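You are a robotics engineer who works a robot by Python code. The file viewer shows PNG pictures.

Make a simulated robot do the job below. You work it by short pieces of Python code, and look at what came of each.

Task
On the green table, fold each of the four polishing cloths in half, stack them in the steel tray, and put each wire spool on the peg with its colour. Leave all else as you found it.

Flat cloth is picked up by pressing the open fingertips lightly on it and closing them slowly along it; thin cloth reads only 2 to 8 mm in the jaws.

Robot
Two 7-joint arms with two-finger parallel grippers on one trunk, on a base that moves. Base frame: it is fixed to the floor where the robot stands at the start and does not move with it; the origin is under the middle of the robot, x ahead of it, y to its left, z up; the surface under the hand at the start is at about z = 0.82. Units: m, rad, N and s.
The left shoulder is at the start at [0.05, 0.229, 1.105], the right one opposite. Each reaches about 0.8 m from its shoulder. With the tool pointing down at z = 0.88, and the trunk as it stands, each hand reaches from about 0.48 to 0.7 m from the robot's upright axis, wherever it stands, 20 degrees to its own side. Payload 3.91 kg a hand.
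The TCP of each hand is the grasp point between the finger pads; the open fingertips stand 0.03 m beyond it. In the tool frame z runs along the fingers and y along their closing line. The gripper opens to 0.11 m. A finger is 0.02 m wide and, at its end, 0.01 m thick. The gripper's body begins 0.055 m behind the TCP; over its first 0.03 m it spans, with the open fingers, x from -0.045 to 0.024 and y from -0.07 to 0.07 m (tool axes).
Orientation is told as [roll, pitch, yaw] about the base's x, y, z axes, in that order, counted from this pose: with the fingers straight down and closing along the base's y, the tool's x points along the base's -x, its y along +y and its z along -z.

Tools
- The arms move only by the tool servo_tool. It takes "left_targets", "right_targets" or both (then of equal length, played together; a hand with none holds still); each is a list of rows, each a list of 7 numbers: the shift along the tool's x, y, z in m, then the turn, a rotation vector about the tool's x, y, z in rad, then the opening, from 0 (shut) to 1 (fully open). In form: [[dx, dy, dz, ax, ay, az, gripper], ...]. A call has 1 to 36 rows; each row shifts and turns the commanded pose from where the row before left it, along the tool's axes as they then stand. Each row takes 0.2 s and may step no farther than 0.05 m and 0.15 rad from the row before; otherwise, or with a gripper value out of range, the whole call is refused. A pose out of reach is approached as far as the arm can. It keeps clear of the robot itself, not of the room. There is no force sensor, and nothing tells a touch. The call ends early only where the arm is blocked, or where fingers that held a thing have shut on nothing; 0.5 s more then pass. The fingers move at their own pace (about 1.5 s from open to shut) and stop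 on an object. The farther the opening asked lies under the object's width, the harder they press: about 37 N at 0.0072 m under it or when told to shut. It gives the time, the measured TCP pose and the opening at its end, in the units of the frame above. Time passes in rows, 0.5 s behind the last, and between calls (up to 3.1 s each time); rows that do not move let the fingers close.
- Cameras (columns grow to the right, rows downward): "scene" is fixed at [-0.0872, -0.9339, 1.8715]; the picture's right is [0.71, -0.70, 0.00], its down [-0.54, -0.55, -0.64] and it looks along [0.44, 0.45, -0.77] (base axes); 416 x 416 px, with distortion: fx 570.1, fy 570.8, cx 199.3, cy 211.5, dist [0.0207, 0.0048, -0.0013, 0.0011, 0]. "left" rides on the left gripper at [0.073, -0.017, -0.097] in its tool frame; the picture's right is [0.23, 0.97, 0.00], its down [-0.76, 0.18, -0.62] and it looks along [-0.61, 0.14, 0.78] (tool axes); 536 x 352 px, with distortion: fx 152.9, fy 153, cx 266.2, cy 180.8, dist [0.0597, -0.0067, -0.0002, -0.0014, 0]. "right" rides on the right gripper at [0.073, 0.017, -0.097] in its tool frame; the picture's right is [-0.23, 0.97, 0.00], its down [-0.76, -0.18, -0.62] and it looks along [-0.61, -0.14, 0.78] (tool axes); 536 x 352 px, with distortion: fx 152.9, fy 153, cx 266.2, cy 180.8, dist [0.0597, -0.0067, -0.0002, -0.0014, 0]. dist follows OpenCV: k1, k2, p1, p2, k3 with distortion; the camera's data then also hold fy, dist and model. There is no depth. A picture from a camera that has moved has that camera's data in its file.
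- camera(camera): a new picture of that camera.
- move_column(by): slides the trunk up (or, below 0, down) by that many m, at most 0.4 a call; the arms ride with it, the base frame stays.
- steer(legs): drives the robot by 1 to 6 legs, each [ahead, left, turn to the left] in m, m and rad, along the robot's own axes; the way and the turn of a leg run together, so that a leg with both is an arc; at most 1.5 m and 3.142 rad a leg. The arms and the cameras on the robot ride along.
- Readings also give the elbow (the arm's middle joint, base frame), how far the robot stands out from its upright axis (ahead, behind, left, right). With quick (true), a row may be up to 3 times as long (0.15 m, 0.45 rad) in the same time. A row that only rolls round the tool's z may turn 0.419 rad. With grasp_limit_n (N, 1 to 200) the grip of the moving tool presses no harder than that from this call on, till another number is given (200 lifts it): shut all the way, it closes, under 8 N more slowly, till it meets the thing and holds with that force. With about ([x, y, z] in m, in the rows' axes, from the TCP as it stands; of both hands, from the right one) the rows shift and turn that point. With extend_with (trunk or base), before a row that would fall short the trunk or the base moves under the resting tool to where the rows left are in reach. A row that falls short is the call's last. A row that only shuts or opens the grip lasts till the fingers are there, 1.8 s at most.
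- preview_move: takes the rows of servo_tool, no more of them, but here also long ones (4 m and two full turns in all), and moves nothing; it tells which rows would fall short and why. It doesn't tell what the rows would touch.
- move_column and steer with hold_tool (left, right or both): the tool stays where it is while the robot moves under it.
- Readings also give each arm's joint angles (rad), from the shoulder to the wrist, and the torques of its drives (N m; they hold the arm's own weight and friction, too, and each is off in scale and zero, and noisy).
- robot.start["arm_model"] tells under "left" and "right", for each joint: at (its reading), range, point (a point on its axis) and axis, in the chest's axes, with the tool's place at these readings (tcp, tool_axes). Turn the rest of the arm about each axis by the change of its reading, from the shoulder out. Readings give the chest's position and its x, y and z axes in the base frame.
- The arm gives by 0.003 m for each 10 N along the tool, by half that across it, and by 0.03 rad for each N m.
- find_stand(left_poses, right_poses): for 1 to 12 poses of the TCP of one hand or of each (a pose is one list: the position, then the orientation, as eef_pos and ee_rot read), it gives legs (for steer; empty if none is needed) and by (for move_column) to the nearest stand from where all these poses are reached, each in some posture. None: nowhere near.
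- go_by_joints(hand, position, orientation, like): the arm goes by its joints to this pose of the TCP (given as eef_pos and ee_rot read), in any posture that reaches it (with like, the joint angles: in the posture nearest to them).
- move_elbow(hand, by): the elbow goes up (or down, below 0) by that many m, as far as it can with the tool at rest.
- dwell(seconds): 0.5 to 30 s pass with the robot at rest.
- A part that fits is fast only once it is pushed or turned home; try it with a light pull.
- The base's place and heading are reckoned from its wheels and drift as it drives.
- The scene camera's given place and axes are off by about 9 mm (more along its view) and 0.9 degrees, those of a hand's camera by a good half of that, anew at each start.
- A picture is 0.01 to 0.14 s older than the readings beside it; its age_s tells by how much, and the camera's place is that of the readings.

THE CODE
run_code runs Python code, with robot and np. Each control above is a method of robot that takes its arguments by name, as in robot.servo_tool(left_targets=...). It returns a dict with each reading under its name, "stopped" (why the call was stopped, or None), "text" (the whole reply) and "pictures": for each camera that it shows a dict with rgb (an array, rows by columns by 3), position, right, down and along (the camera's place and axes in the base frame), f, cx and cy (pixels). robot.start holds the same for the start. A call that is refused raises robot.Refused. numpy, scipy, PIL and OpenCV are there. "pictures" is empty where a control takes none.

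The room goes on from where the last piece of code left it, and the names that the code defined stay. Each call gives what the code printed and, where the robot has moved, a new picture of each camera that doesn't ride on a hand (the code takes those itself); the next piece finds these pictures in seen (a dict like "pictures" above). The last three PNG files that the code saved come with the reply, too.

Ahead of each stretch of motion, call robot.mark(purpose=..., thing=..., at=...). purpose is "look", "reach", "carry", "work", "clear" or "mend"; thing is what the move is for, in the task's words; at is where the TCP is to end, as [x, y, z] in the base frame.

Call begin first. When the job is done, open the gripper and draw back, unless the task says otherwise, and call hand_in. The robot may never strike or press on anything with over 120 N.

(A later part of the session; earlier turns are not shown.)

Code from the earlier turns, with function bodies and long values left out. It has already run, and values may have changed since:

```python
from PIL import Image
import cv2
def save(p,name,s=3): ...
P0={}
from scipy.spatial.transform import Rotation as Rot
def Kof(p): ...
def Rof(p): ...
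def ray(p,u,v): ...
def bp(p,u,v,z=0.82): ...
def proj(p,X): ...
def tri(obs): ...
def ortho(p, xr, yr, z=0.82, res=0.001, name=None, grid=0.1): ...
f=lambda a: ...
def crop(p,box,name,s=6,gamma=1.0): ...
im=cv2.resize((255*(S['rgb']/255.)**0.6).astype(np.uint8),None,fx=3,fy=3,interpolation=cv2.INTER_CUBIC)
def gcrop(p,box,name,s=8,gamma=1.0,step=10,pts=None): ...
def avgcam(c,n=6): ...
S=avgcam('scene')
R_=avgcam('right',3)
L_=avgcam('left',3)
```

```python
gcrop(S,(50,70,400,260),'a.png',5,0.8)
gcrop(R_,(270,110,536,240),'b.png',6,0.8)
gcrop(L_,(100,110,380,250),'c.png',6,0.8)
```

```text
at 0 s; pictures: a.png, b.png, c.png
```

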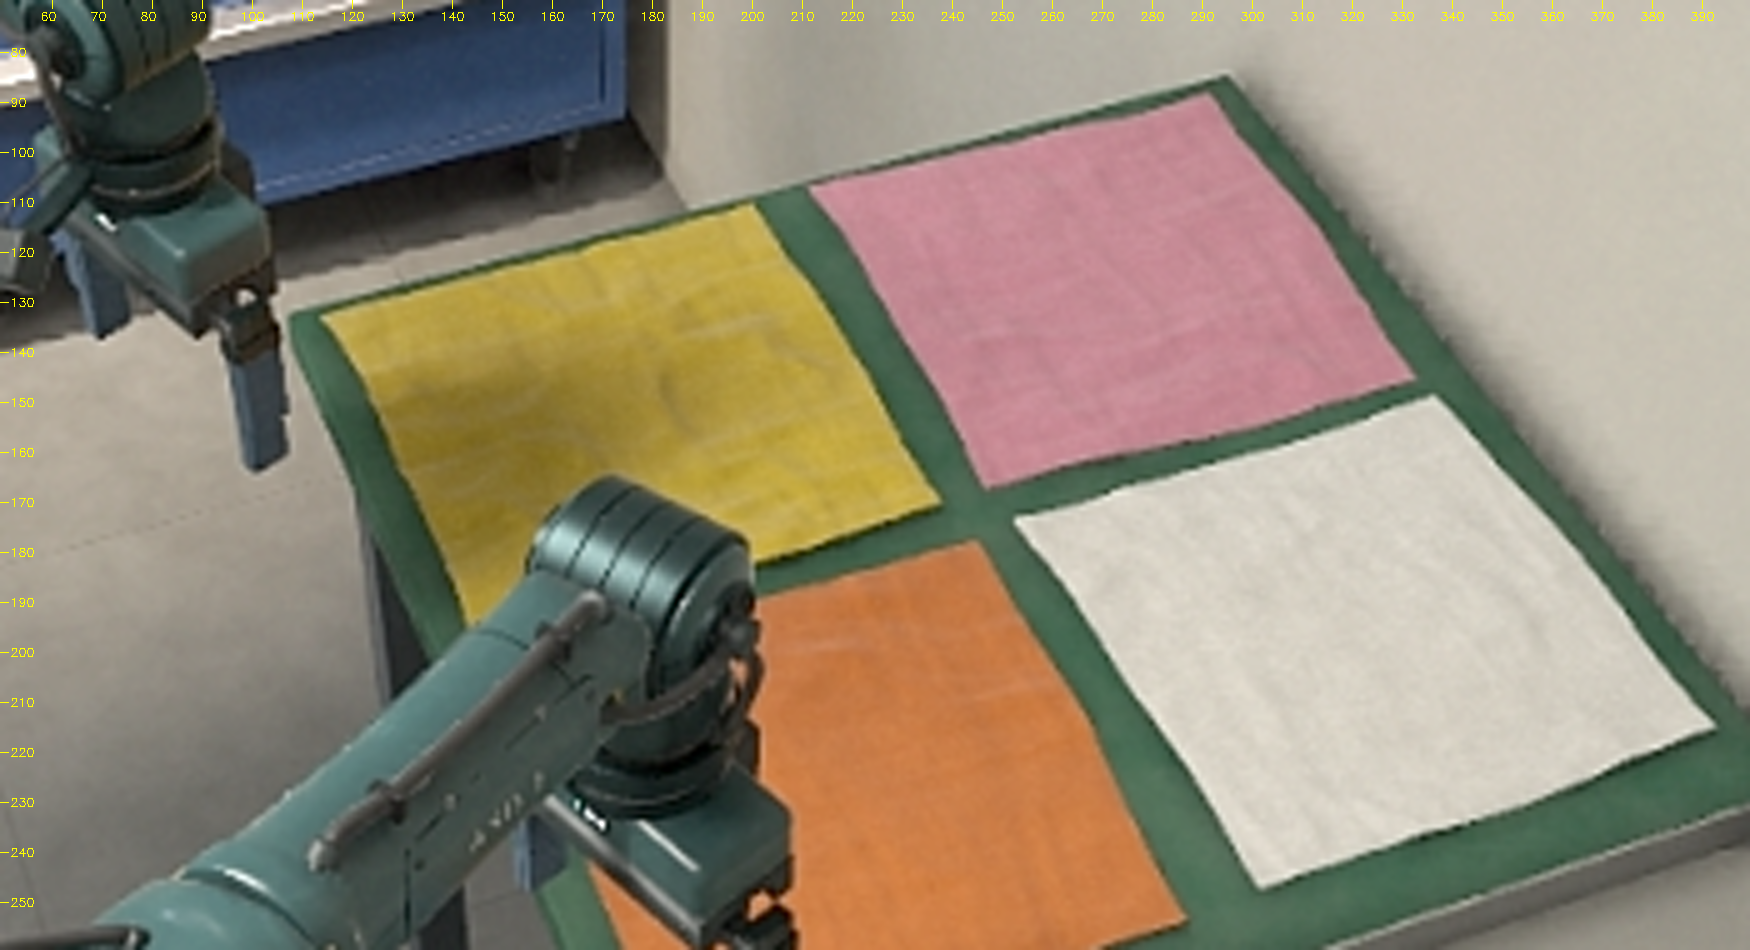

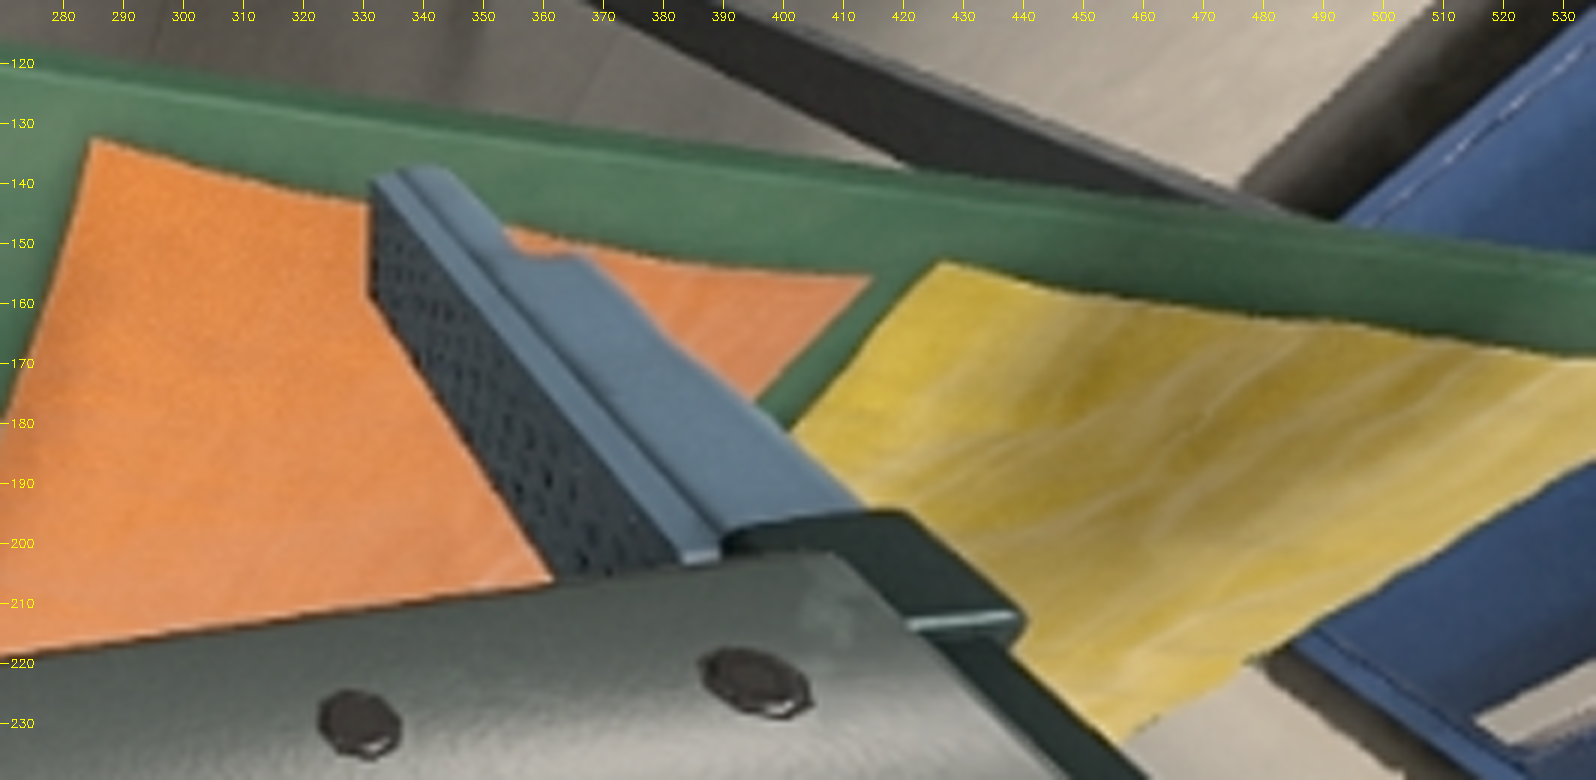

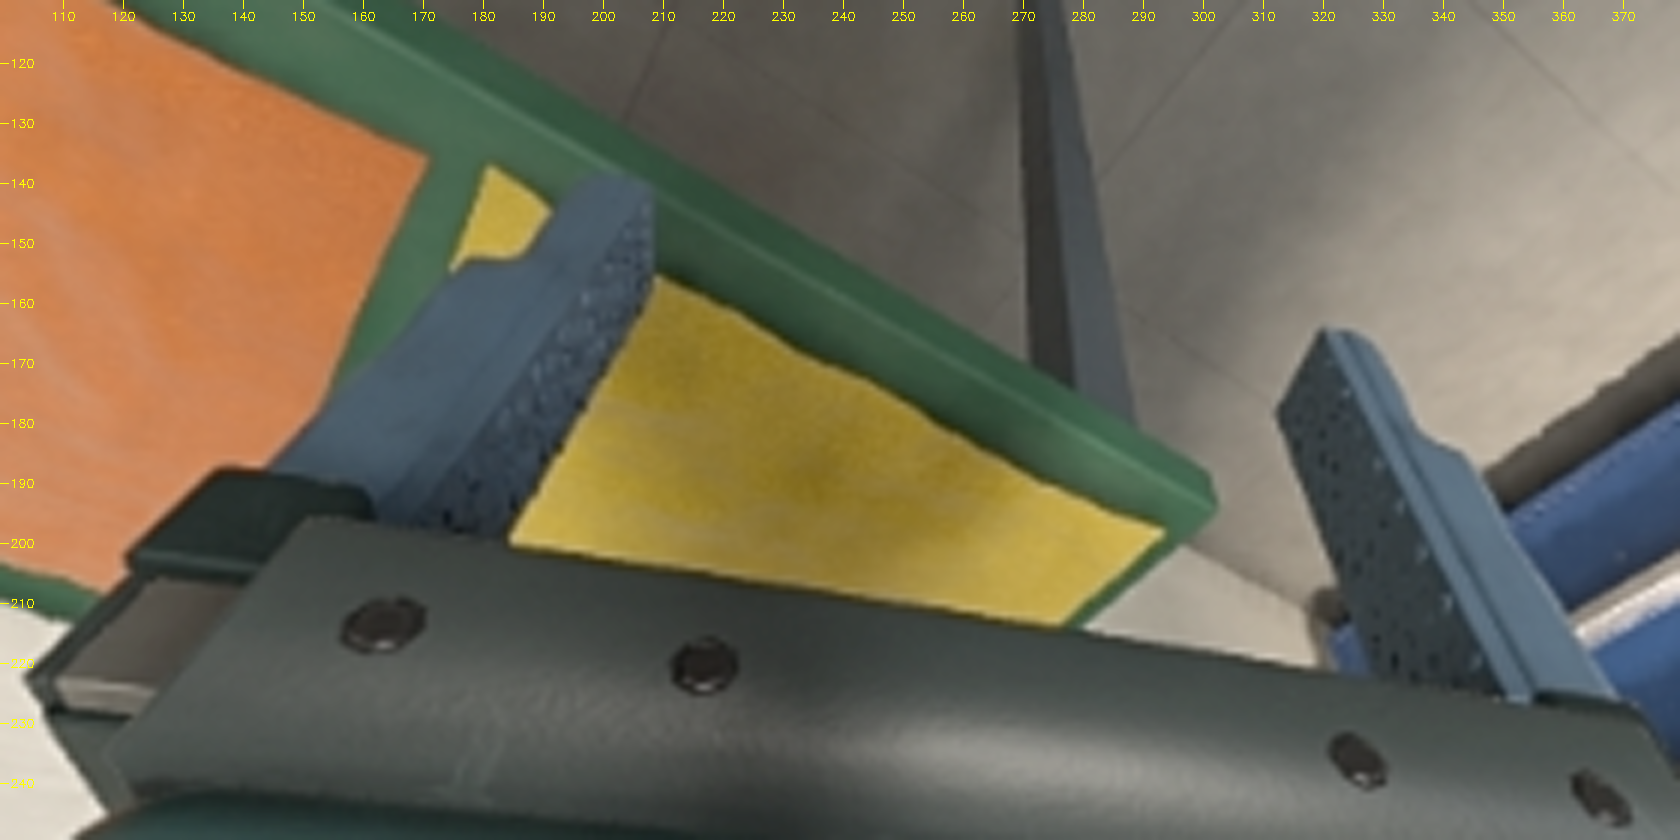

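```python
from scipy.optimize import least_squares
R0=np.diag([-1.,1,-1])
def Rtool(rpy): return Rot.from_euler('xyz',rpy).as_matrix()@R0
def cp(box,s): return lambda X,Y:(box[0]+(X+0.5)/s-0.5,box[1]+(Y+0.5)/s-0.5)
A=cp((170,220),6);A2=cp((50,70),5);B=cp((80,70),7);B2=cp((270,110),6);C=cp((100,110),6)
st=robot.start
TP={h:(np.array(st[h+'_eef_pos']),Rtool(st[h+'_ee_rot'])) for h in('left','right')}
def adj(p,d):
    R=Rof(p); R2=R@Rot.from_rotvec(d[3:6]).as_matrix()
    q=dict(p); q['position']=np.array(p['position'])+R@d[:3]; q['right'],q['down'],q['along']=R2.T; return q
obs={'s_red':{'S':A(253,451),'R':B(1161,610)},'s_white':{'S':A(291,681),'R':B(781,468)},'s_black':{'S':A(443,621),'R':B(824,678)},'s_yellow':{'S':A(556,801),'R':B(521,660)},'s_blue':{'S':A(403,916),'R':B(337,400)},
'c_onr':{'S':A(74,385),'R':B(1438,440)},'c_onl':{'R':B2(875,276),'L':C(431,157)},'c_ynr':{'R':B2(942,260),'L':C(488,164)},'c_ynl':{'S':A2(320,316),'L':C(1166,533)},
't_nr':{'S':A(366,1146),'R':B(80,138)},'t_nl':{'S':A2(290,316),'L':C(1216,505)},
'b_nl':{'S':A(414,346),'R':B(1250,797)},'b_fl':{'S':A(582,286),'R':B(1229,961)},'b_nr':{'S':A(737,957),'R':B(362,709)},
'b_red':{'S':A(474,385),'R':B(1166,835)},'b_black':{'S':A(668,741),'R':B(654,777)},'b_white':{'S':A(738,872),'R':B(467,755)}}
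fing={'R':[((0.01,-0.055,0.03),B(921,664)),((-0.01,-0.055,0.03),B(980,767)),((0.01,0.055,0.03),B2(371,180)),((-0.01,0.055,0.03),B2(368,297))],
'L':[((0.01,-0.055,0.03),C(653,182)),((-0.01,-0.055,0.03),C(657,293)),((0.01,0.055,0.03),C(1325,329)),((-0.01,0.055,0.03),C(1276,412))]}
cams={'S':S,'R':R_,'L':L_}
for k,h in(('R','right'),('L','left')):
    for X,uv in fing[k]: print(k,X,np.round(proj(cams[k],TP[h][0]+TP[h][1]@X)[0],1),np.round(uv,1))
names=list(obs)
def res(x,show=False):
    cs={k:adj(cams[k],x[6*i:6*i+6]) for i,k in enumerate('SRL')}
    zt,zs,zb,tip=x[18:22]; r=[]
    for i,n in enumerate(names):
        z={'s':zs,'c':zt+0.002,'t':zt,'b':zb}[n[0]]
        X=[x[22+2*i],x[23+2*i],z]
        for k,uv in obs[n].items():
            e=proj(cs[k],X)[0]-uv; r+=list(e/(1.0 if n[0] in'tc' else 0.5))
            if show: print(n,k,np.round(X,4),np.round(e,2))
    for k,h in(('R','right'),('L','left')):
        for X,uv in fing[k]:
            e=proj(cs[k],TP[h][0]+TP[h][1]@(np.array(X)+[0,0,tip]))[0]-uv; r+=list(e/0.7)
            if show: print(k,np.round(e,2))
    for h,uv in(('right',A(182,385)),('left',A2(266,463))):
        e=proj(cs['S'],TP[h][0]+TP[h][1]@np.array([0,-0.06,0.03]))[0]-uv; r+=list(e/1.7)
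        if show: print('S',h,np.round(e,2))
    r+=list(x[:3]/[0.006,0.006,0.01])+list(x[3:6]/0.012)
    for o in(6,12): r+=list(x[o:o+3]/0.004)+list(x[o+3:o+6]/0.008)
    r+=[(zt-0.82)/0.005,tip/0.001]
    return np.array(r)
x0=np.zeros(22+2*len(names)); x0[18:21]=[0.82,0.855,0.835]
for i,n in enumerate(names):
    k=list(obs[n])[-1]; x0[22+2*i:24+2*i]=bp(cams[k],*obs[n][k],0.83)[:2]
sol=least_squares(res,x0,x_scale=0.01); res(sol.x,True); print(np.round(sol.x[:22],4))
DC={'scene':sol.x[:6].copy(),'right':sol.x[6:12].copy(),'left':sol.x[12:18].copy()}
```

```text
R (0.01, -0.055, 0.03) [206.9 161.7] [211.1 164.4]
R (-0.01, -0.055, 0.03) [216.  177.9] [219.6 179.1]
R (0.01, 0.055, 0.03) [325.3 136.6] [331.4 139.6]
R (-0.01, 0.055, 0.03) [325.  156.7] [330.9 159.1]
L (0.01, -0.055, 0.03) [204.7 134.5] [208.4 139.9]
L (-0.01, -0.055, 0.03) [205.2 155.1] [209.1 158.4]
L (0.01, 0.055, 0.03) [324.5 160.4] [320.4 164.4]
L (-0.01, 0.055, 0.03) [315.5 176.8] [312.2 178.2]
s_red S [ 0.3833 -0.5216  0.8525] [ 0.07 -0.13]
s_red R [ 0.3833 -0.5216  0.8525] [-0.05 -0.1 ]
s_white S [ 0.3309 -0.5931  0.8525] [0.09 0.01]
s_white R [ 0.3309 -0.5931  0.8525] [ 0.04 -0.07]
s_black S [ 0.3838 -0.6119  0.8525] [ 0.02 -0.02]
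s_black R [ 0.3838 -0.6119  0.8525] [-0.01 -0.02]
s_yellow S [ 0.3632 -0.6814  0.8525] [-0.07  0.09]
s_yellow R [ 0.3632 -0.6814  0.8525] [0.03 0.09]
s_blue S [ 0.2992 -0.6747  0.8525] [-0.03 -0.03]
s_blue R [ 0.2992 -0.6747  0.8525] [-0.03  0.03]
c_onr S [ 0.3685 -0.4468  0.8222] [0.3  0.28]
c_onr R [ 0.3685 -0.4468  0.8222] [ 0.29 -0.09]
c_onl R [ 0.4686 -0.2172  0.8222] [ 0.46 -0.8 ]
c_onl L [ 0.4686 -0.2172  0.8222] [-0.78  0.95]
c_ynr R [ 0.4663 -0.2017  0.8222] [-0.22 -1.  ]
c_ynr L [ 0.4663 -0.2017  0.8222] [-0.13  0.77]
c_ynl S [0.5558 0.0283 0.8222] [0.43 0.1 ]
c_ynl L [0.5558 0.0283 0.8222] [ 0.32 -0.2 ]
t_nr S [ 0.2487 -0.7115  0.8202] [0.29 0.3 ]
t_nr R [ 0.2487 -0.7115  0.8202] [ 0.31 -0.26]
t_nl S [0.5422 0.0417 0.8202] [-0.6   0.41]
t_nl L [0.5422 0.0417 0.8202] [-0.26  0.64]
b_nl S [ 0.4635 -0.5215  0.8338] [-0.8   0.16]
b_nl R [ 0.4635 -0.5215  0.8338] [-0.32  0.96]
b_fl S [ 0.5298 -0.546   0.8338] [ 0.1  -0.19]
b_fl R [ 0.5298 -0.546   0.8338] [-0.09 -0.26]
b_nr S [ 0.3756 -0.7513  0.8338] [ 0.09 -0.72]
b_nr R [ 0.3756 -0.7513  0.8338] [-0.51 -0.15]
b_red S [ 0.4693 -0.549   0.8338] [0.31 0.07]
b_red R [ 0.4693 -0.549   0.8338] [ 0.23 -0.33]
b_black S [ 0.4145 -0.6884  0.8338] [0.14 0.39]
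b_black R [ 0.4145 -0.6884  0.8338] [ 0.39 -0.1 ]
b_white S [ 0.3961 -0.7342  0.8338] [0.04 0.38]
b_white R [ 0.3961 -0.7342  0.8338] [ 0.33 -0.01]
R [-0.06 -0.62]
R [0.12 0.99]
R [ 0.01 -0.22]
R [-0.43  0.48]
L [ 0.3  -0.41]
L [-0.26 -0.18]
L [ 0.19 -0.64]
L [0.04 0.63]
S right [-0.14 -2.55]
S left [-0.19 -0.79]
[ 0.0049 -0.0045 -0.0026  0.0018  0.0104 -0.0261 -0.0052 -0.0009  0.0017
  0.0108  0.0051 -0.0063  0.001  -0.0031 -0.0097 -0.0083 -0.0036 -0.0066
  0.8202  0.8525  0.8338 -0.    ]
at 0 s; pictures: none, as the robot has not moved
```

```python
Sc=adj(S,DC['scene']);Rc=adj(R_,DC['right']);Lc=adj(L_,DC['left'])
tn_l=bp(Sc,*A2(290,316));tn_r=bp(Sc,*A(366,1146));tf_l=bp(Sc,*A2(1226,74))
d=tn_l-tn_r; print(np.degrees(np.arctan2(d[1],d[0]))-90,np.linalg.norm(d)); d=tf_l-tn_l; print(np.degrees(np.arctan2(d[1],d[0])),np.linalg.norm(d))
TH=np.radians(-21.4)
RT=Rot.from_euler('z',TH).as_matrix()
def toT(X): return np.asarray(X)@RT
def frT(U): return np.asarray(U)@RT.T
print(toT(tn_l),toT(tn_r),toT(tf_l))
CL={'yellow':[bp(Sc,*A2(320,316),.822),np.array([.4663,-.2017,.822]),bp(Sc,*A2(943,503),.822),bp(Sc,*A2(754,202),.822)],
'orange':[np.array([.4686,-.2172,.822]),bp(Sc,*A(74,385),.822),bp(Sc,*A2(1189,919),.822),bp(Sc,*A2(978,539),.822)],
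'pink':[bp(Sc,*A2(*q),.822) for q in[(808,186),(987,489),(1416,378),(1210,93)]],
'white':[bp(Sc,*A2(*q),.822) for q in[(1013,518),(1261,889),(1718,728),(1435,394)]]}
for k in CL:
    CL[k]=toT(np.array(CL[k])); print(k,np.round(CL[k][:,:2],3).tolist(),np.round(CL[k].mean(0),3),np.round(np.linalg.norm(CL[k]-np.roll(CL[k],1,0),axis=1),3))
def orthoT(p,ur,vr,z=0.82,res=0.001,name=None,grid=0.05):
    q=dict(p)
    for k in('position','right','down','along'): q[k]=toT(p[k])
    return ortho(q,ur,vr,z,res,name,grid)
orthoT(Sc,(0.4,1.15),(-0.75,0.35),z=0.822,res=0.0008,name='a.png');
orthoT(Sc,(0.6,1.15),(-0.75,-0.2),z=0.85,res=0.0006,name='b.png');
print('box corner',toT(tri([(Sc,*A(1232,957)),(Rc,*B(200,1080))])[0]))
print('tray rim nl',toT(tri([(Sc,*A(718,305)),(Rc,*B(1125,1072))])[0]))
```

```text
-21.452248065514937 0.8088413505188979
-20.83899668794299 0.5737387289409634
[0.49165155 0.23793575 0.82      ] [ 0.49091396 -0.57090527  0.82      ] [1.06536277 0.24355334 0.82      ]
yellow [[0.506, 0.23], [0.508, -0.018], [0.762, -0.015], [0.76, 0.234]] [0.634 0.108 0.822] [0.254 0.248 0.255 0.25 ]
orange [[0.516, -0.031], [0.506, -0.28], [0.758, -0.292], [0.768, -0.045]] [ 0.637 -0.162  0.822] [0.253 0.249 0.252 0.248]
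pink [[0.794, 0.236], [0.788, -0.015], [1.037, -0.022], [1.047, 0.229]] [0.916 0.107 0.822] [0.253 0.251 0.249 0.252]
white [[0.791, -0.038], [0.797, -0.289], [1.048, -0.285], [1.04, -0.037]] [ 0.919 -0.162  0.822] [0.249 0.251 0.252 0.248]
box corner [ 0.75478962 -0.63039523  0.86702243]
tray rim nl [ 0.7281081  -0.3483554   0.85433269]
at 0 s; pictures: a.png, b.png
```

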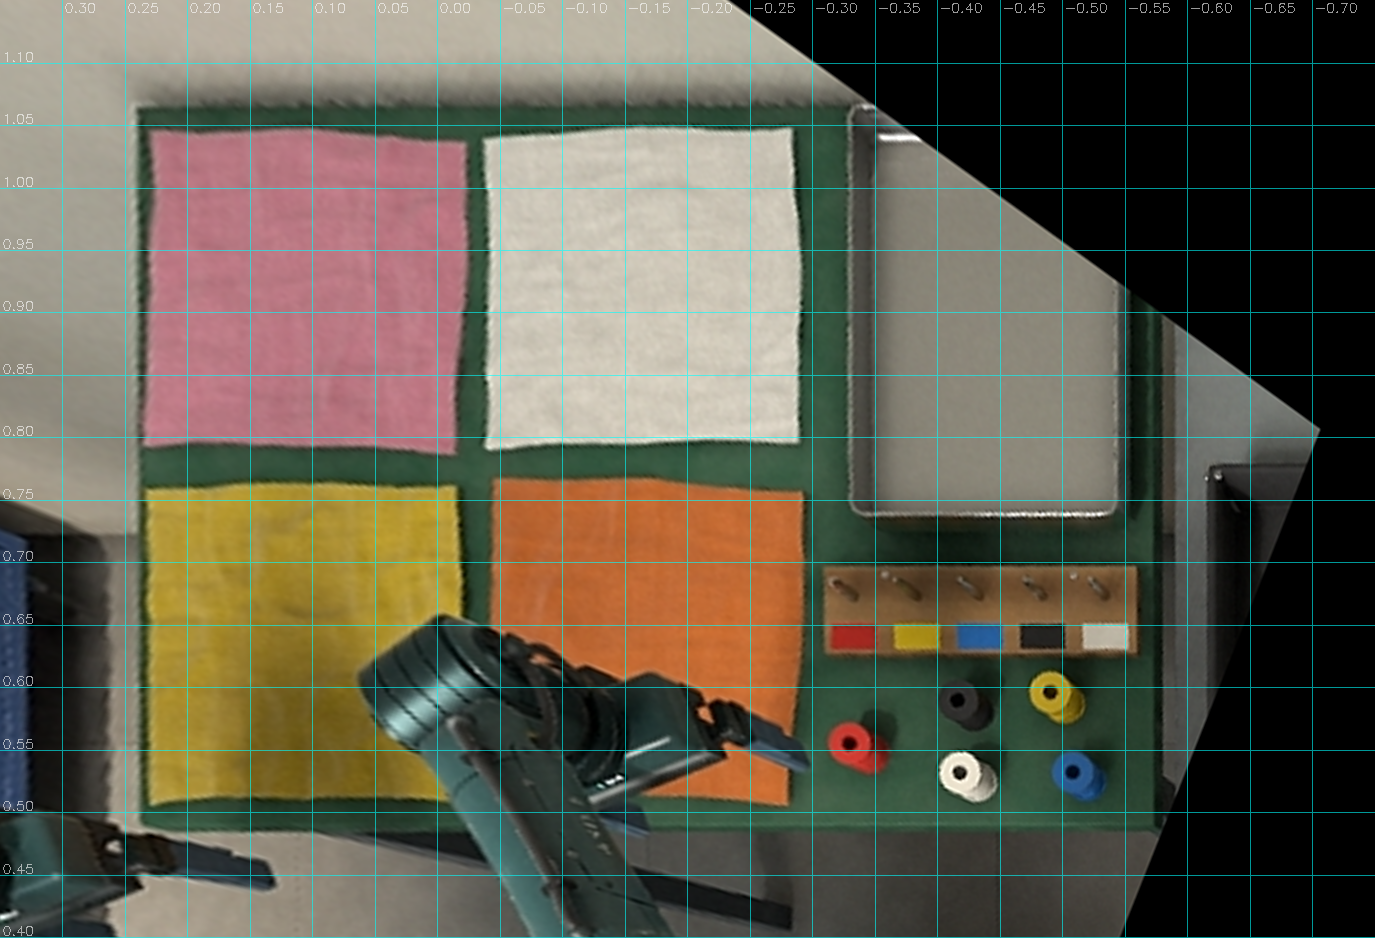

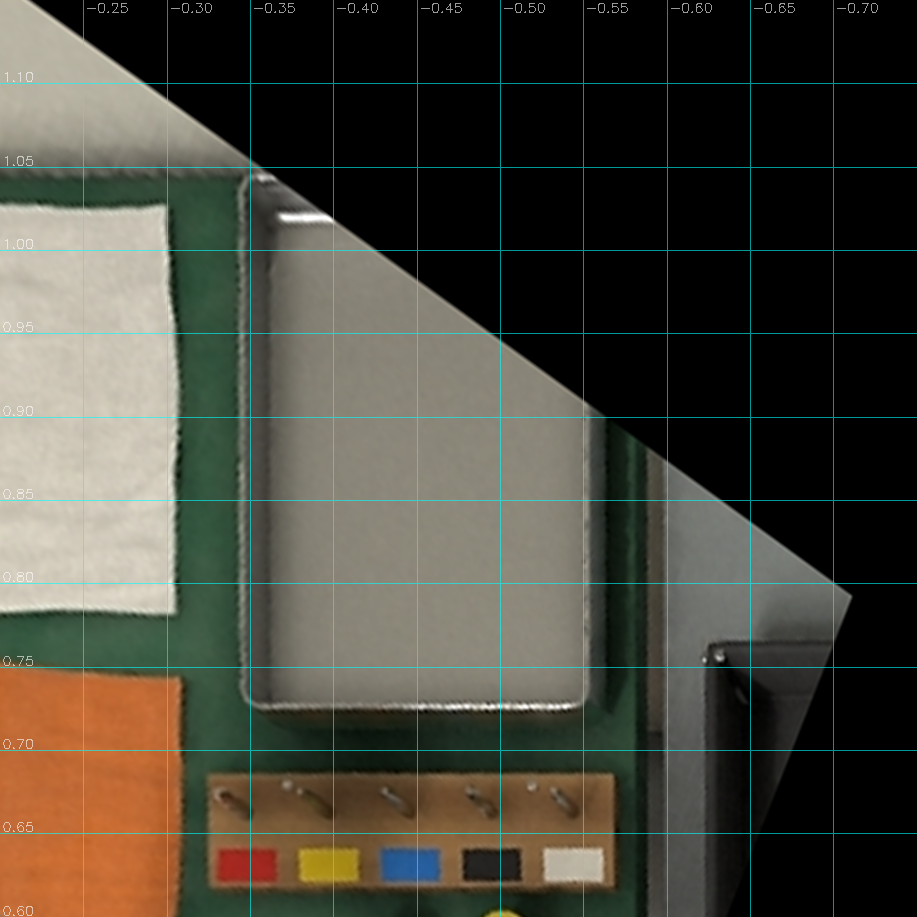

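```python
print('wall foot',toT(bp(Sc,*A2(688,208),0)),toT(bp(Sc,*A2(662,172),0)))
print('cabinet',toT(bp(Sc,*A2(545,182),0)),toT(bp(Sc,f(145),f(392),0)),toT(bp(Sc,f(52),f(498),0)))
for z in(0.7,0.75,0.8): print('bench edge',z,np.round(toT(bp(Rc,f(205),f(5),z)),3),np.round(toT(bp(Rc,f(320),f(258),z)),3),np.round(toT(bp(Sc,*A(1040,930),z)),3),np.round(toT(bp(Sc,*A(500,1125),z)),3))
AM=robot.start['arm_model']
def fk(h,q,full=False):
    m=AM[h]; R=np.eye(3); t=np.zeros(3); P=[];Ax=[]
    for i in range(7):
        a=np.array(m['axis'][i]); a=a/np.linalg.norm(a); p=np.array(m['point'][i])
        P.append(R@p+t); Ax.append(R@a)
        Ri=Rot.from_rotvec(a*(q[i]-m['at'][i])).as_matrix()
        t=t+R@(p-Ri@p); R=R@Ri
    X=R@m['tcp']+t; Q=R@np.array(m['tool_axes']).T
    return (X,Q,np.array(P),np.array(Ax)) if full else (X,Q)
def ik(h,X,Q,q0=None,it=60):
    m=AM[h]; lo,hi=np.array(m['range']).T; lo=lo+0.05; hi=hi-0.05
    q=np.array(m['at'] if q0 is None else q0,float)
    for k in range(it):
        x,r,P,Ax=fk(h,q,True)
        e=np.r_[X-x,0.3*Rot.from_matrix(Q@r.T).as_rotvec()]
        if np.linalg.norm(e)<3e-4: break
        J=np.r_[np.cross(Ax,x-P).T,0.3*Ax.T]
        free=np.ones(7,bool)
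        for _ in range(3):
            Jf=J*free; dq=Jf.T@np.linalg.solve(Jf@Jf.T+4e-4*np.eye(6),e)
            bad=((q<=lo)&(dq<0))|((q>=hi)&(dq>0))
            if not bad.any(): break
            free&=~bad
        dq*=min(1,0.3/np.abs(dq).max()); q=np.clip(q+dq,lo,hi)
    return q,np.linalg.norm(e)
def Rt(yaw=0,fwd=0,side=0):
    # table axes: fwd tilts the fingers to point ahead (+u), side tilts them to point left (+v)
    return (Rot.from_euler('z',yaw,degrees=True)*Rot.from_euler('x',side,degrees=True)*Rot.from_euler('y',-fwd,degrees=True)).as_matrix()@R0
print(Rt(0,30,0)[:,2],Rt(0,0,30)[:,2])
def chest(stand,U,Q):
    u,v,hd,z=stand; Rz=Rot.from_euler('z',hd,degrees=True).as_matrix()
    return Rz.T@(np.array(U)-[u,v,z]),Rz.T@Q
for h in('left','right'):
    q=np.array(AM[h]['at']); q[3]=0.09; x,r,P,Ax=fk(h,q,True); print(np.linalg.norm(P[5]-P[1]),np.linalg.norm(x-P[5]))
for x in np.arange(0.2,0.8,0.05):
    print('%.2f'%x,' '.join('%4.0f'%(1000*ik('left',np.array([x,y,-0.255]),R0)[1]) for y in np.arange(0.5,-0.35,-0.1)))
```

```text
wall foot [1.08129004 1.13414179 0.        ] [1.07678689 1.19434397 0.        ]
cabinet [0.96140579 1.22117694 0.        ] [0.40752862 1.23846235 0.        ] [0.22597186 1.05712042 0.        ]
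bench edge 0.7 [ 0.402 -0.648  0.7  ] [ 0.515 -0.649  0.7  ] [ 0.776 -0.552  0.7  ] [ 0.563 -0.544  0.7  ]
bench edge 0.75 [ 0.403 -0.607  0.75 ] [ 0.502 -0.607  0.75 ] [ 0.755 -0.566  0.75 ] [ 0.55  -0.559  0.75 ]
bench edge 0.8 [ 0.405 -0.566  0.8  ] [ 0.488 -0.566  0.8  ] [ 0.733 -0.581  0.8  ] [ 0.538 -0.574  0.8  ]
[ 0.5        0.        -0.8660254] [ 0.         0.5       -0.8660254]
0.6111701397291771 0.19000097368171565
0.6110869790641 0.19000486835868174
0.20   12    4   54   64   28    0    0   35  120
0.25    4    0   16   24    0    0    0   10  119
0.30    0    0    0    0    0    0    0    3  119
0.35    0    0    0    0    0    0    0    3  116
0.40    1    0    0    0    0    0    0   10  116
0.45    9    0    0    0    0    0    0   22  121
0.50   22    0    0    0    0    0    0   43  130
0.55   39    0    0    0    0    0    0   65  143
0.60   63   13    0    0    0    0   32   91  162
0.65   88   43   10    0    5   36   66  120  185
0.70  116   77   48   41   51   70  103  151  213
0.75  148  112   88   86   90  111  146  185  242
0.80  182  159  142  130  132  153  184  220  273
at 0 s; pictures: none, as the robot has not moved
```

```python
im=cv2.resize((255*(S['rgb'][160:416,0:140]/255.)**0.55).astype(np.uint8),None,fx=6,fy=6,interpolation=cv2.INTER_CUBIC)
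im2=im.copy()
for y,col in[(-0.15,(255,0,0))]:
    for z in np.arange(0,1.3,0.1):
        uv=(proj(Sc,[[-0.2,y,z],[0.3,y,z]])-[0,160]+0.5)*6; cv2.polylines(im2,[uv.astype(np.int32)],False,col,1); cv2.putText(im2,'z%.1f'%z,tuple(uv[1].astype(int)),0,0.5,(255,255,0),1)
    for x in np.arange(-0.2,0.31,0.1):
        uv=(proj(Sc,[[x,y,0],[x,y,1.2]])-[0,160]+0.5)*6; cv2.polylines(im2,[uv.astype(np.int32)],False,(0,255,255) if abs(x)<0.01 else col,1)
Image.fromarray(np.hstack([im,im2])).save('a.png')
```

```text
at 0 s; pictures: a.png
```

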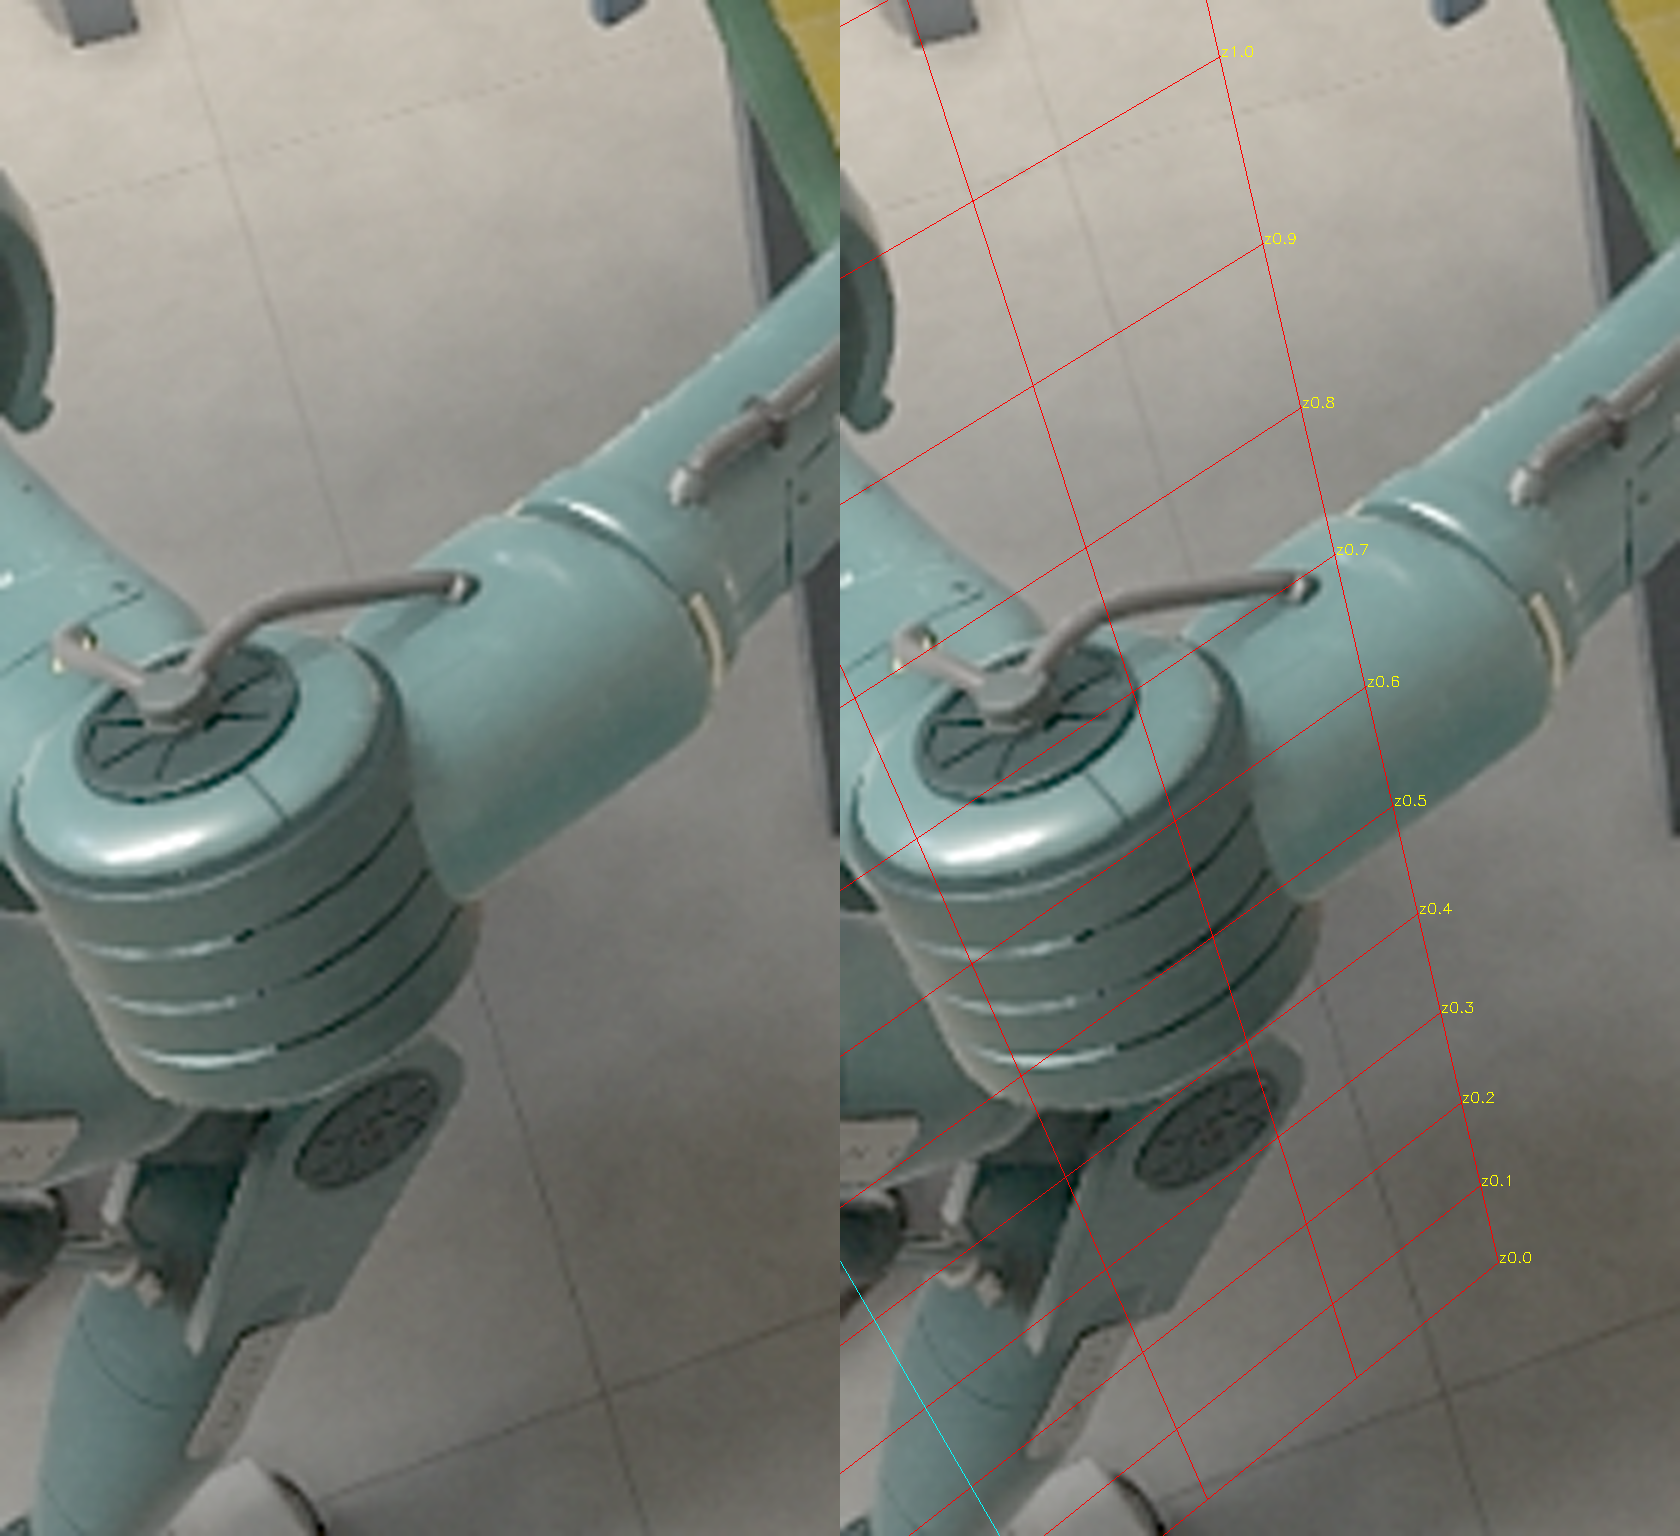

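```python
def rel_row(X0,Q0,X1,Q1,g):
    return list(Q0.T@(X1-X0))+list(Rot.from_matrix(Q0.T@Q1).as_rotvec())+[float(g)]
last=robot.start
def cur(h): return np.array(last[h+'_eef_pos']),Rtool(last[h+'_ee_rot'])
def tip2tcp(U,Q): return np.array(U)-0.03*Q[:,2]
def virt_preview(stand,seqL,seqR):
    # poses (tip position, Q) in table axes, as seen from a virtual stand
    cpos=np.array(last['chest position']); ca=np.array(last['chest axes']).T
    out={}
    for h,seq in(('left',seqL),('right',seqR)):
        if seq is None: continue
        X,Q=cur(h); rows=[]
        for U,Qt in seq:
            x,q=chest(stand,tip2tcp(U,Qt),Qt); X1=cpos+ca@x; Q1=ca@q
            rows.append(rel_row(X,Q,X1,Q1,0.45)); X,Q=X1,Q1
        out[h+'_targets']=rows
    return robot.preview_move(**out)
r=virt_preview((0.15,0.0,-25,1.105),[((0.737,-0.162,0.92),Rt(0,10)),((0.737,-0.162,0.82),Rt(0,10))],[((0.537,-0.162,0.92),Rt(0,0)),((0.537,-0.162,0.82),Rt(0,0))])
print(r.keys()); print(r['text'])
r=virt_preview((0.28,-0.24,-25,1.105),[((0.984,-0.40,0.98),Rt(0,25,-20)),((0.984,-0.51,0.93),Rt(0,30,-28)),((0.984,-0.40,0.83),Rt(0,30,-28))],[((0.784,-0.40,0.98),Rt(0,10,-20)),((0.784,-0.51,0.93),Rt(0,10,-20)),((0.784,-0.40,0.83),Rt(0,10,-20))])
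print(r['text'])
```

```text
dict_keys(['stopped', 'text', 'every row is in reach', 'pictures'])
every row is in reach
every row is in reach
at 0 s; pictures: scene
```

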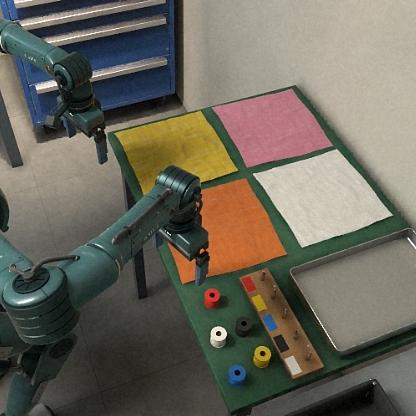

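```python
def pv(*a):
    try: return virt_preview(*a)['text'][:330].replace('\n',' | ')
    except robot.Refused as e: return 'REF '+str(e)
for sep in(0.2,0.16,0.12,0.06):
    print(sep,pv((0.15,0.0,-25,1.105),[((0.737,-0.162,0.92),Rt(0,0)),((0.737,-0.162,0.82),Rt(0,0))],[((0.537,-0.162,0.92),Rt(0,0)),((0.737-sep,-0.162,0.82),Rt(0,0))]))
for ur in(0.28,0.26,0.24,0.22):
  for hd in(-20,-25,-30):
    print('tray',ur,hd,pv((ur,-0.24,hd,1.105),[((0.984,-0.40,0.98),Rt(0,25,-20)),((0.984,-0.52,0.93),Rt(0,32,-28)),((0.984,-0.40,0.83),Rt(0,32,-25))],[((0.784,-0.40,0.98),Rt(0,15,-15)),((0.784,-0.52,0.93),Rt(0,15,-15)),((0.784,-0.40,0.83),Rt(0,15,-15))])[:150])
for ur in(0.28,0.26,0.24):
  for dv in(0.0,0.05,0.1):
    print('white',ur,dv,pv((ur,-0.162+dv,-25,1.105),[((1.019,-0.162,0.90),Rt(0,32)),((1.019,-0.162,0.82),Rt(0,32)),((1.019,-0.162,0.95),Rt(0,32))],[((0.819,-0.162,0.90),Rt(0,25)),((0.819,-0.162,0.82),Rt(0,25)),((0.819,-0.162,0.95),Rt(0,25))])[:200])
```

```text
0.2 every row is in reach
0.16 every row is in reach
0.12 every row is in reach
0.06 right hand would fall short: row 2 (row 2: the arm would meet the other arm; short by 0.051 m and 0.0 rad; the last pose is in reach with the trunk moved by -0.25 m; with extend_with the robot looks for a place from which the rows are in reach)
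tray 0.28 -20 every row is in reach
tray 0.28 -25 every row is in reach
tray 0.28 -30 every row is in reach
tray 0.26 -20 left hand would fall short: row 2 (row 2: the arm is stretched; short by 0.024 m and 0.035 rad; another posture of the arm reaches the last pose; with
tray 0.26 -25 every row is in reach
tray 0.26 -30 every row is in reach
tray 0.24 -20 left hand would fall short: row 2, 3 (row 2: the arm is stretched; short by 0.082 m and 0.122 rad; another posture of the arm reaches the last pose; w
tray 0.24 -25 left hand would fall short: row 2 (row 2: joint 4 at its end (1 is at the shoulder); short by 0.011 m and 0.017 rad; another posture of the arm reache
tray 0.24 -30 every row is in reach
tray 0.22 -20 left hand would fall short: row 1, 2, 3 (row 1: the arm is stretched; short by 0.017 m and 0.035 rad; another posture of the arm reaches the last pose
tray 0.22 -25 left hand would fall short: row 2, 3 (row 2: the arm is stretched; short by 0.065 m and 0.105 rad; another posture of the arm reaches the last pose; w
tray 0.22 -30 right hand would fall short: row 1 (row 1: joint 2 at its end (1 is at the shoulder); short by 0.003 m and 0.0 rad; no clear posture reaches the last 
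white 0.28 0.0 every row is in reach
white 0.28 0.05 every row is in reach
white 0.28 0.1 every row is in reach
white 0.26 0.0 right hand would fall short: row 2 (row 2: joint 2 at its end (1 is at the shoulder); short by 0.02 m and 0.0 rad; no clear posture reaches the last pose from here; it does with the base 0.1 m ahead a
white 0.26 0.05 every row is in reach
white 0.26 0.1 every row is in reach
white 0.24 0.0 right hand would fall short: row 1, 2, 3 (row 1: joint 2 at its end (1 is at the shoulder); short by 0.016 m and 0.017 rad; no clear posture reaches the last pose from here; it does with the base 0.07
white 0.24 0.05 every row is in reach
white 0.24 0.1 every row is in reach
at 0 s; pictures: scene
```

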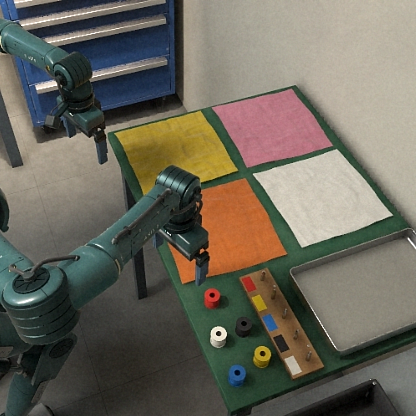

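```python
# probe trunk shape: right hand pointing back-down at the belly (virtual only)
for z in(0.86,0.80,0.74):
  for y in(0.0,-0.08,-0.15):
    seq=[((0.30,y,z),Rt(0,-45))]+[((x,y,z),Rt(0,-45)) for x in np.arange(0.24,-0.05,-0.01)]
    t=virt_preview((0,0,0,1.1055),[((0.45,0.25,0.95),Rt())]+[((0.45,0.25,0.95),Rt())]*(len(seq)-1),seq)['text']
    import re
    m=re.search(r'\(row (\d+): ([^;]*); short by ([\d.]+)',t)
    print(z,y,(round(seq[int(m.group(1))-1][0][0],3),m.group(2),m.group(3)) if m else t)
```

```text
0.86 0.0 (np.float64(0.11), "the arm would meet the robot's body", '0.009')
0.86 -0.08 (np.float64(0.11), "the arm would meet the robot's body", '0.008')
0.86 -0.15 (np.float64(0.11), "the arm would meet the robot's body", '0.008')
0.8 0.0 (np.float64(0.11), "the arm would meet the robot's body", '0.009')
0.8 -0.08 (np.float64(0.11), "the arm would meet the robot's body", '0.009')
0.8 -0.15 (np.float64(0.11), "the arm would meet the robot's body", '0.008')
0.74 0.0 (np.float64(0.11), "the arm would meet the robot's body", '0.009')
0.74 -0.08 (np.float64(0.11), "the arm would meet the robot's body", '0.009')
0.74 -0.15 (np.float64(0.11), "the arm would meet the robot's body", '0.008')
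at 0 s; pictures: scene
```

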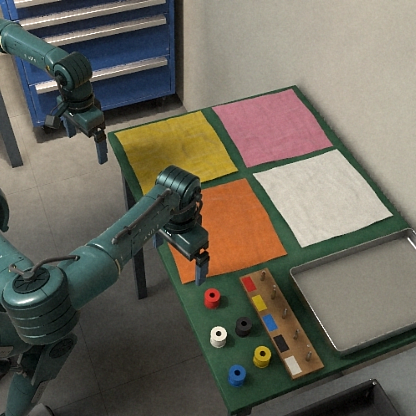

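```python
def probe(seq):
    t=virt_preview((0,0,0,1.1055),[((0.45,0.25,0.95),Rt())]*len(seq),seq)['text']
    m=re.search(r'\(row (\d+): ([^;]*); short by ([\d.]+)',t)
    return (np.round(seq[int(m.group(1))-1][0],3),m.group(2),m.group(3)) if m else t
for z in(0.80,):
  for y in(-0.18,-0.2,-0.22,-0.25):
    print(z,y,probe([((0.30,y,z),Rt(0,-45))]+[((x,y,z),Rt(0,-45)) for x in np.arange(0.24,-0.05,-0.01)]))
for z in(0.68,0.62,0.56,0.5,0.44):
    y=-0.12
    print(z,y,probe([((0.33,y,z),Rt(0,-25))]+[((x,y,z),Rt(0,-25)) for x in np.arange(0.32,0.0,-0.01)]))
for z in(0.8,0.7,0.6,0.5):
    print(z,probe([((0.25,-0.4,z+0.05),Rt(0,0,20)),((0.05,-0.4,z),Rt(0,0,35))]+[((0.05,y,z),Rt(0,0,35)) for y in np.arange(-0.36,-0.08,0.01)]))
```

```text
0.8 -0.18 (array([ 0.11, -0.18,  0.8 ]), "the arm would meet the robot's body", '0.008')
0.8 -0.2 (array([ 0.11, -0.2 ,  0.8 ]), "the arm would meet the robot's body", '0.008')
0.8 -0.22 (array([ 0.11, -0.22,  0.8 ]), "the arm would meet the robot's body", '0.008')
0.8 -0.25 (array([ 0.06, -0.25,  0.8 ]), 'joint 4 at its end (1 is at the shoulder)', '0.004')
0.68 -0.12 (array([ 0.17, -0.12,  0.68]), "the arm would meet the robot's body", '0.006')
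0.62 -0.12 (array([ 0.17, -0.12,  0.62]), "the arm would meet the robot's body", '0.006')
0.56 -0.12 (array([ 0.22, -0.12,  0.56]), "the arm would meet the robot's body", '0.012')
0.5 -0.12 (array([ 0.22, -0.12,  0.5 ]), "the arm would meet the robot's body", '0.012')
0.44 -0.12 (array([ 0.3 , -0.12,  0.44]), "the arm would meet the robot's body", '0.006')
0.8 (array([ 0.05, -0.28,  0.8 ]), 'joint 4 at its end (1 is at the shoulder)', '0.012')
0.7 (array([ 0.05, -0.21,  0.7 ]), "the arm would meet the robot's body", '0.012')
0.6 (array([ 0.05, -0.4 ,  0.6 ]), 'joint 5 at its end (1 is at the shoulder)', '0.039')
0.5 (array([ 0.05, -0.25,  0.5 ]), "the arm would meet the robot's body", '0.012')
at 0 s; pictures: scene
```

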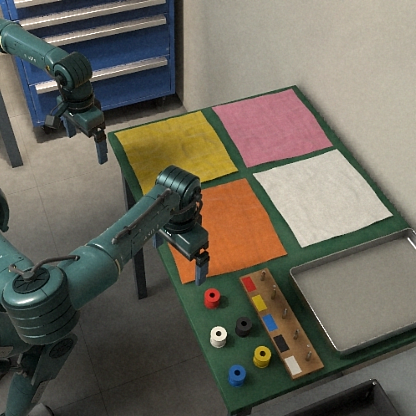

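```python
for z in(0.47,0.44,0.40):
  for ang in(0,-30,-45,-60,-90):
    c,s=np.cos(np.radians(ang)),np.sin(np.radians(ang))
    print(z,ang,probe([((0.42*c,0.42*s-0.05,0.75),Rt(ang,0))]+[((r*c,r*s,z+dz),Rt(ang,-12)) for r,dz in [(0.40,0.12)]+[(r,0) for r in np.arange(0.38,0.15,-0.01)]]))
```

```text
0.47 0 (array([0.23, 0.  , 0.47]), "the arm would meet the robot's body", '0.006')
0.47 -30 (array([ 0.251, -0.145,  0.47 ]), "the arm would meet the robot's body", '0.013')
0.47 -45 (array([ 0.212, -0.212,  0.47 ]), "the arm would meet the robot's body", '0.009')
0.47 -60 (array([ 0.155, -0.268,  0.47 ]), "the arm would meet the robot's body", '0.005')
0.47 -90 (array([ 0.  , -0.26,  0.47]), "the arm would meet the robot's body", '0.013')
0.44 0 (array([0.38, 0.  , 0.44]), 'the arm is stretched', '0.031')
0.44 -30 (array([ 0.26, -0.15,  0.44]), "the arm would meet the robot's body", '0.01')
0.44 -45 (array([ 0.212, -0.212,  0.44 ]), "the arm would meet the robot's body", '0.011')
0.44 -60 (array([ 0.155, -0.268,  0.44 ]), "the arm would meet the robot's body", '0.005')
0.44 -90 (array([ 0.  , -0.3 ,  0.44]), "the arm would meet the robot's body", '0.013')
0.4 0 (array([0.38, 0.  , 0.4 ]), 'the arm is stretched', '0.079')
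0.4 -30 (array([ 0.268, -0.155,  0.4  ]), "the arm would meet the robot's body", '0.008')
0.4 -45 (array([ 0.255, -0.255,  0.4  ]), "the arm would meet the robot's body", '0.009')
0.4 -60 (array([ 0.155, -0.268,  0.4  ]), "the arm would meet the robot's body", '0.01')
0.4 -90 (array([ 0.  , -0.31,  0.4 ]), "the arm would meet the robot's body", '0.004')
at 0 s; pictures: scene
```

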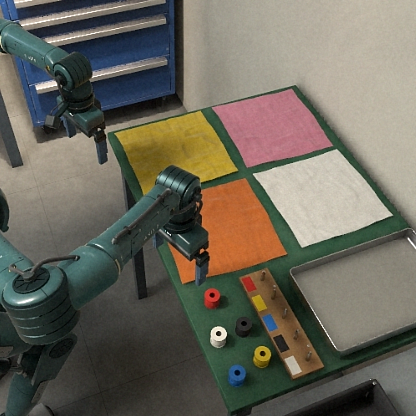

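```python
for z in(0.58,0.52,0.46,0.42,0.38):
  o=[]
  for ang in(-20,-35,-50,-70,-90):
    c,s=np.cos(np.radians(ang)),np.sin(np.radians(ang))
    r=probe([((0.40*c,0.40*s-0.05,0.75),Rt(ang,-20))]+[((r*c,r*s,z+dz),Rt(ang,-42)) for r,dz in [(0.36,0.12)]+[(r,0) for r in np.arange(0.33,0.1,-0.01)]])
    o.append((r[0].tolist(),r[1][-8:]) if not isinstance(r,str) else r)
  print(z,o)
```

```text
0.58 [([0.226, -0.082, 0.58], "t's body"), ([0.213, -0.149, 0.58], "t's body"), ([0.167, -0.199, 0.58], "t's body"), ([0.082, -0.226, 0.58], "t's body"), ([0.0, -0.33, 0.58], 'houlder)')]
0.52 [([0.244, -0.089, 0.52], "t's body"), ([0.229, -0.161, 0.52], "t's body"), ([0.18, -0.214, 0.52], "t's body"), ([0.082, -0.226, 0.52], "t's body"), ([0.0, -0.36, 0.64], 'houlder)')]
0.46 [([0.31, -0.113, 0.46], 'houlder)'), ([0.229, -0.161, 0.46], "t's body"), ([0.18, -0.214, 0.46], "t's body"), ([0.086, -0.235, 0.46], "t's body"), ([0.0, -0.36, 0.58], 'houlder)')]
0.42 [([0.31, -0.113, 0.42], 'houlder)'), ([0.27, -0.189, 0.42], 'tretched'), ([0.193, -0.23, 0.42], "t's body"), ([0.103, -0.282, 0.42], "t's body"), ([0.0, -0.36, 0.54], 'houlder)')]
0.38 [([0.338, -0.123, 0.5], 'tretched'), ([0.27, -0.189, 0.38], 'tretched'), ([0.212, -0.253, 0.38], 'tretched'), ([0.113, -0.31, 0.38], 'tretched'), ([0.0, -0.36, 0.5], 'houlder)')]
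at 0 s; pictures: scene
```

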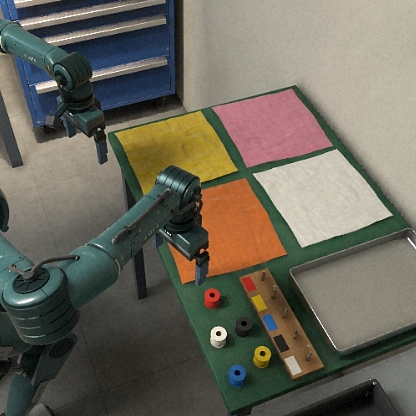

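```python
gcrop(Sc,(120,240,170,310),'a.png',12,0.6)
gcrop(Lc,(250,90,310,200),'b.png',8,0.6)
print('left leg foot',[np.round(toT(bp(Sc,*q,0)),3) for q in[(138.3,298.7),(146.7,297)]],[np.round(toT(bp(Lc,*q,0)),3) for q in[(273,103.5),(269.8,107),(276.5,106)]])
print('right leg foot',[np.round(toT(bp(Rc,*q,0)),3) for q in[B(1050,25),B(1050,75),B(1010,10)]])
def cloth_pv(stand,uc,vc,tl,tr,h=0.1):
    return pv(stand,[((uc+h,vc,z),Rt(0,tl)) for z in(0.90,0.82,0.96)],[((uc-h,vc,z),Rt(0,tr)) for z in(0.90,0.82,0.96)])[:110]
for z in(1.105,1.04):
  for ur,vr in[(0.18,0.15),(0.19,0.10),(0.21,0.06)]:
    for hd in(-20,-25,-30):
        print(z,ur,vr,hd,cloth_pv((ur,vr,hd,z),0.914,0.107,40,40,0.097))
```

```text
left leg foot [array([0.516, 0.202, 0.   ]), array([0.548, 0.197, 0.   ])] [array([0.512, 0.202, 0.   ]), array([0.539, 0.197, 0.   ]), array([0.51 , 0.229, 0.   ])]
right leg foot [array([ 0.518, -0.526,  0.   ]), array([ 0.551, -0.527,  0.   ]), array([ 0.513, -0.558,  0.   ])]
1.105 0.18 0.15 -20 left hand would fall short: row 1, 2, 3 (row 1: the arm is stretched; short by 0.005 m and 0.0 rad; no clear p
1.105 0.18 0.15 -25 every row is in reach
1.105 0.18 0.15 -30 right hand would fall short: row 1, 2, 3 (row 1: joint 2 at its end (1 is at the shoulder); short by 0.026 m a
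1.105 0.19 0.1 -20 every row is in reach
1.105 0.19 0.1 -25 right hand would fall short: row 1, 2, 3 (row 1: joint 2 at its end (1 is at the shoulder); short by 0.021 m a
1.105 0.19 0.1 -30 right hand would fall short: row 1, 2, 3 (row 1: joint 2 at its end (1 is at the shoulder); short by 0.055 m a
1.105 0.21 0.06 -20 right hand would fall short: row 1, 2, 3 (row 1: joint 2 at its end (1 is at the shoulder); short by 0.006 m a
1.105 0.21 0.06 -25 right hand would fall short: row 1, 2, 3 (row 1: joint 2 at its end (1 is at the shoulder); short by 0.04 m an
1.105 0.21 0.06 -30 right hand would fall short: row 1, 2, 3 (row 1: joint 2 at its end (1 is at the shoulder); short by 0.073 m a
1.04 0.18 0.15 -20 left hand would fall short: row 1, 2, 3 (row 1: the arm is stretched; short by 0.005 m and 0.0 rad; no clear p
1.04 0.18 0.15 -25 every row is in reach
1.04 0.18 0.15 -30 right hand would fall short: row 1, 2, 3 (row 1: joint 2 at its end (1 is at the shoulder); short by 0.026 m a
1.04 0.19 0.1 -20 every row is in reach
1.04 0.19 0.1 -25 right hand would fall short: row 1, 2, 3 (row 1: joint 2 at its end (1 is at the shoulder); short by 0.021 m a
1.04 0.19 0.1 -30 right hand would fall short: row 1, 2, 3 (row 1: joint 2 at its end (1 is at the shoulder); short by 0.055 m a
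1.04 0.21 0.06 -20 right hand would fall short: row 1, 2, 3 (row 1: joint 2 at its end (1 is at the shoulder); short by 0.006 m a
1.04 0.21 0.06 -25 right hand would fall short: row 1, 2, 3 (row 1: joint 2 at its end (1 is at the shoulder); short by 0.04 m an
1.04 0.21 0.06 -30 right hand would fall short: row 1, 2, 3 (row 1: joint 2 at its end (1 is at the shoulder); short by 0.072 m a
at 0 s; pictures: scene, a.png, b.png
```

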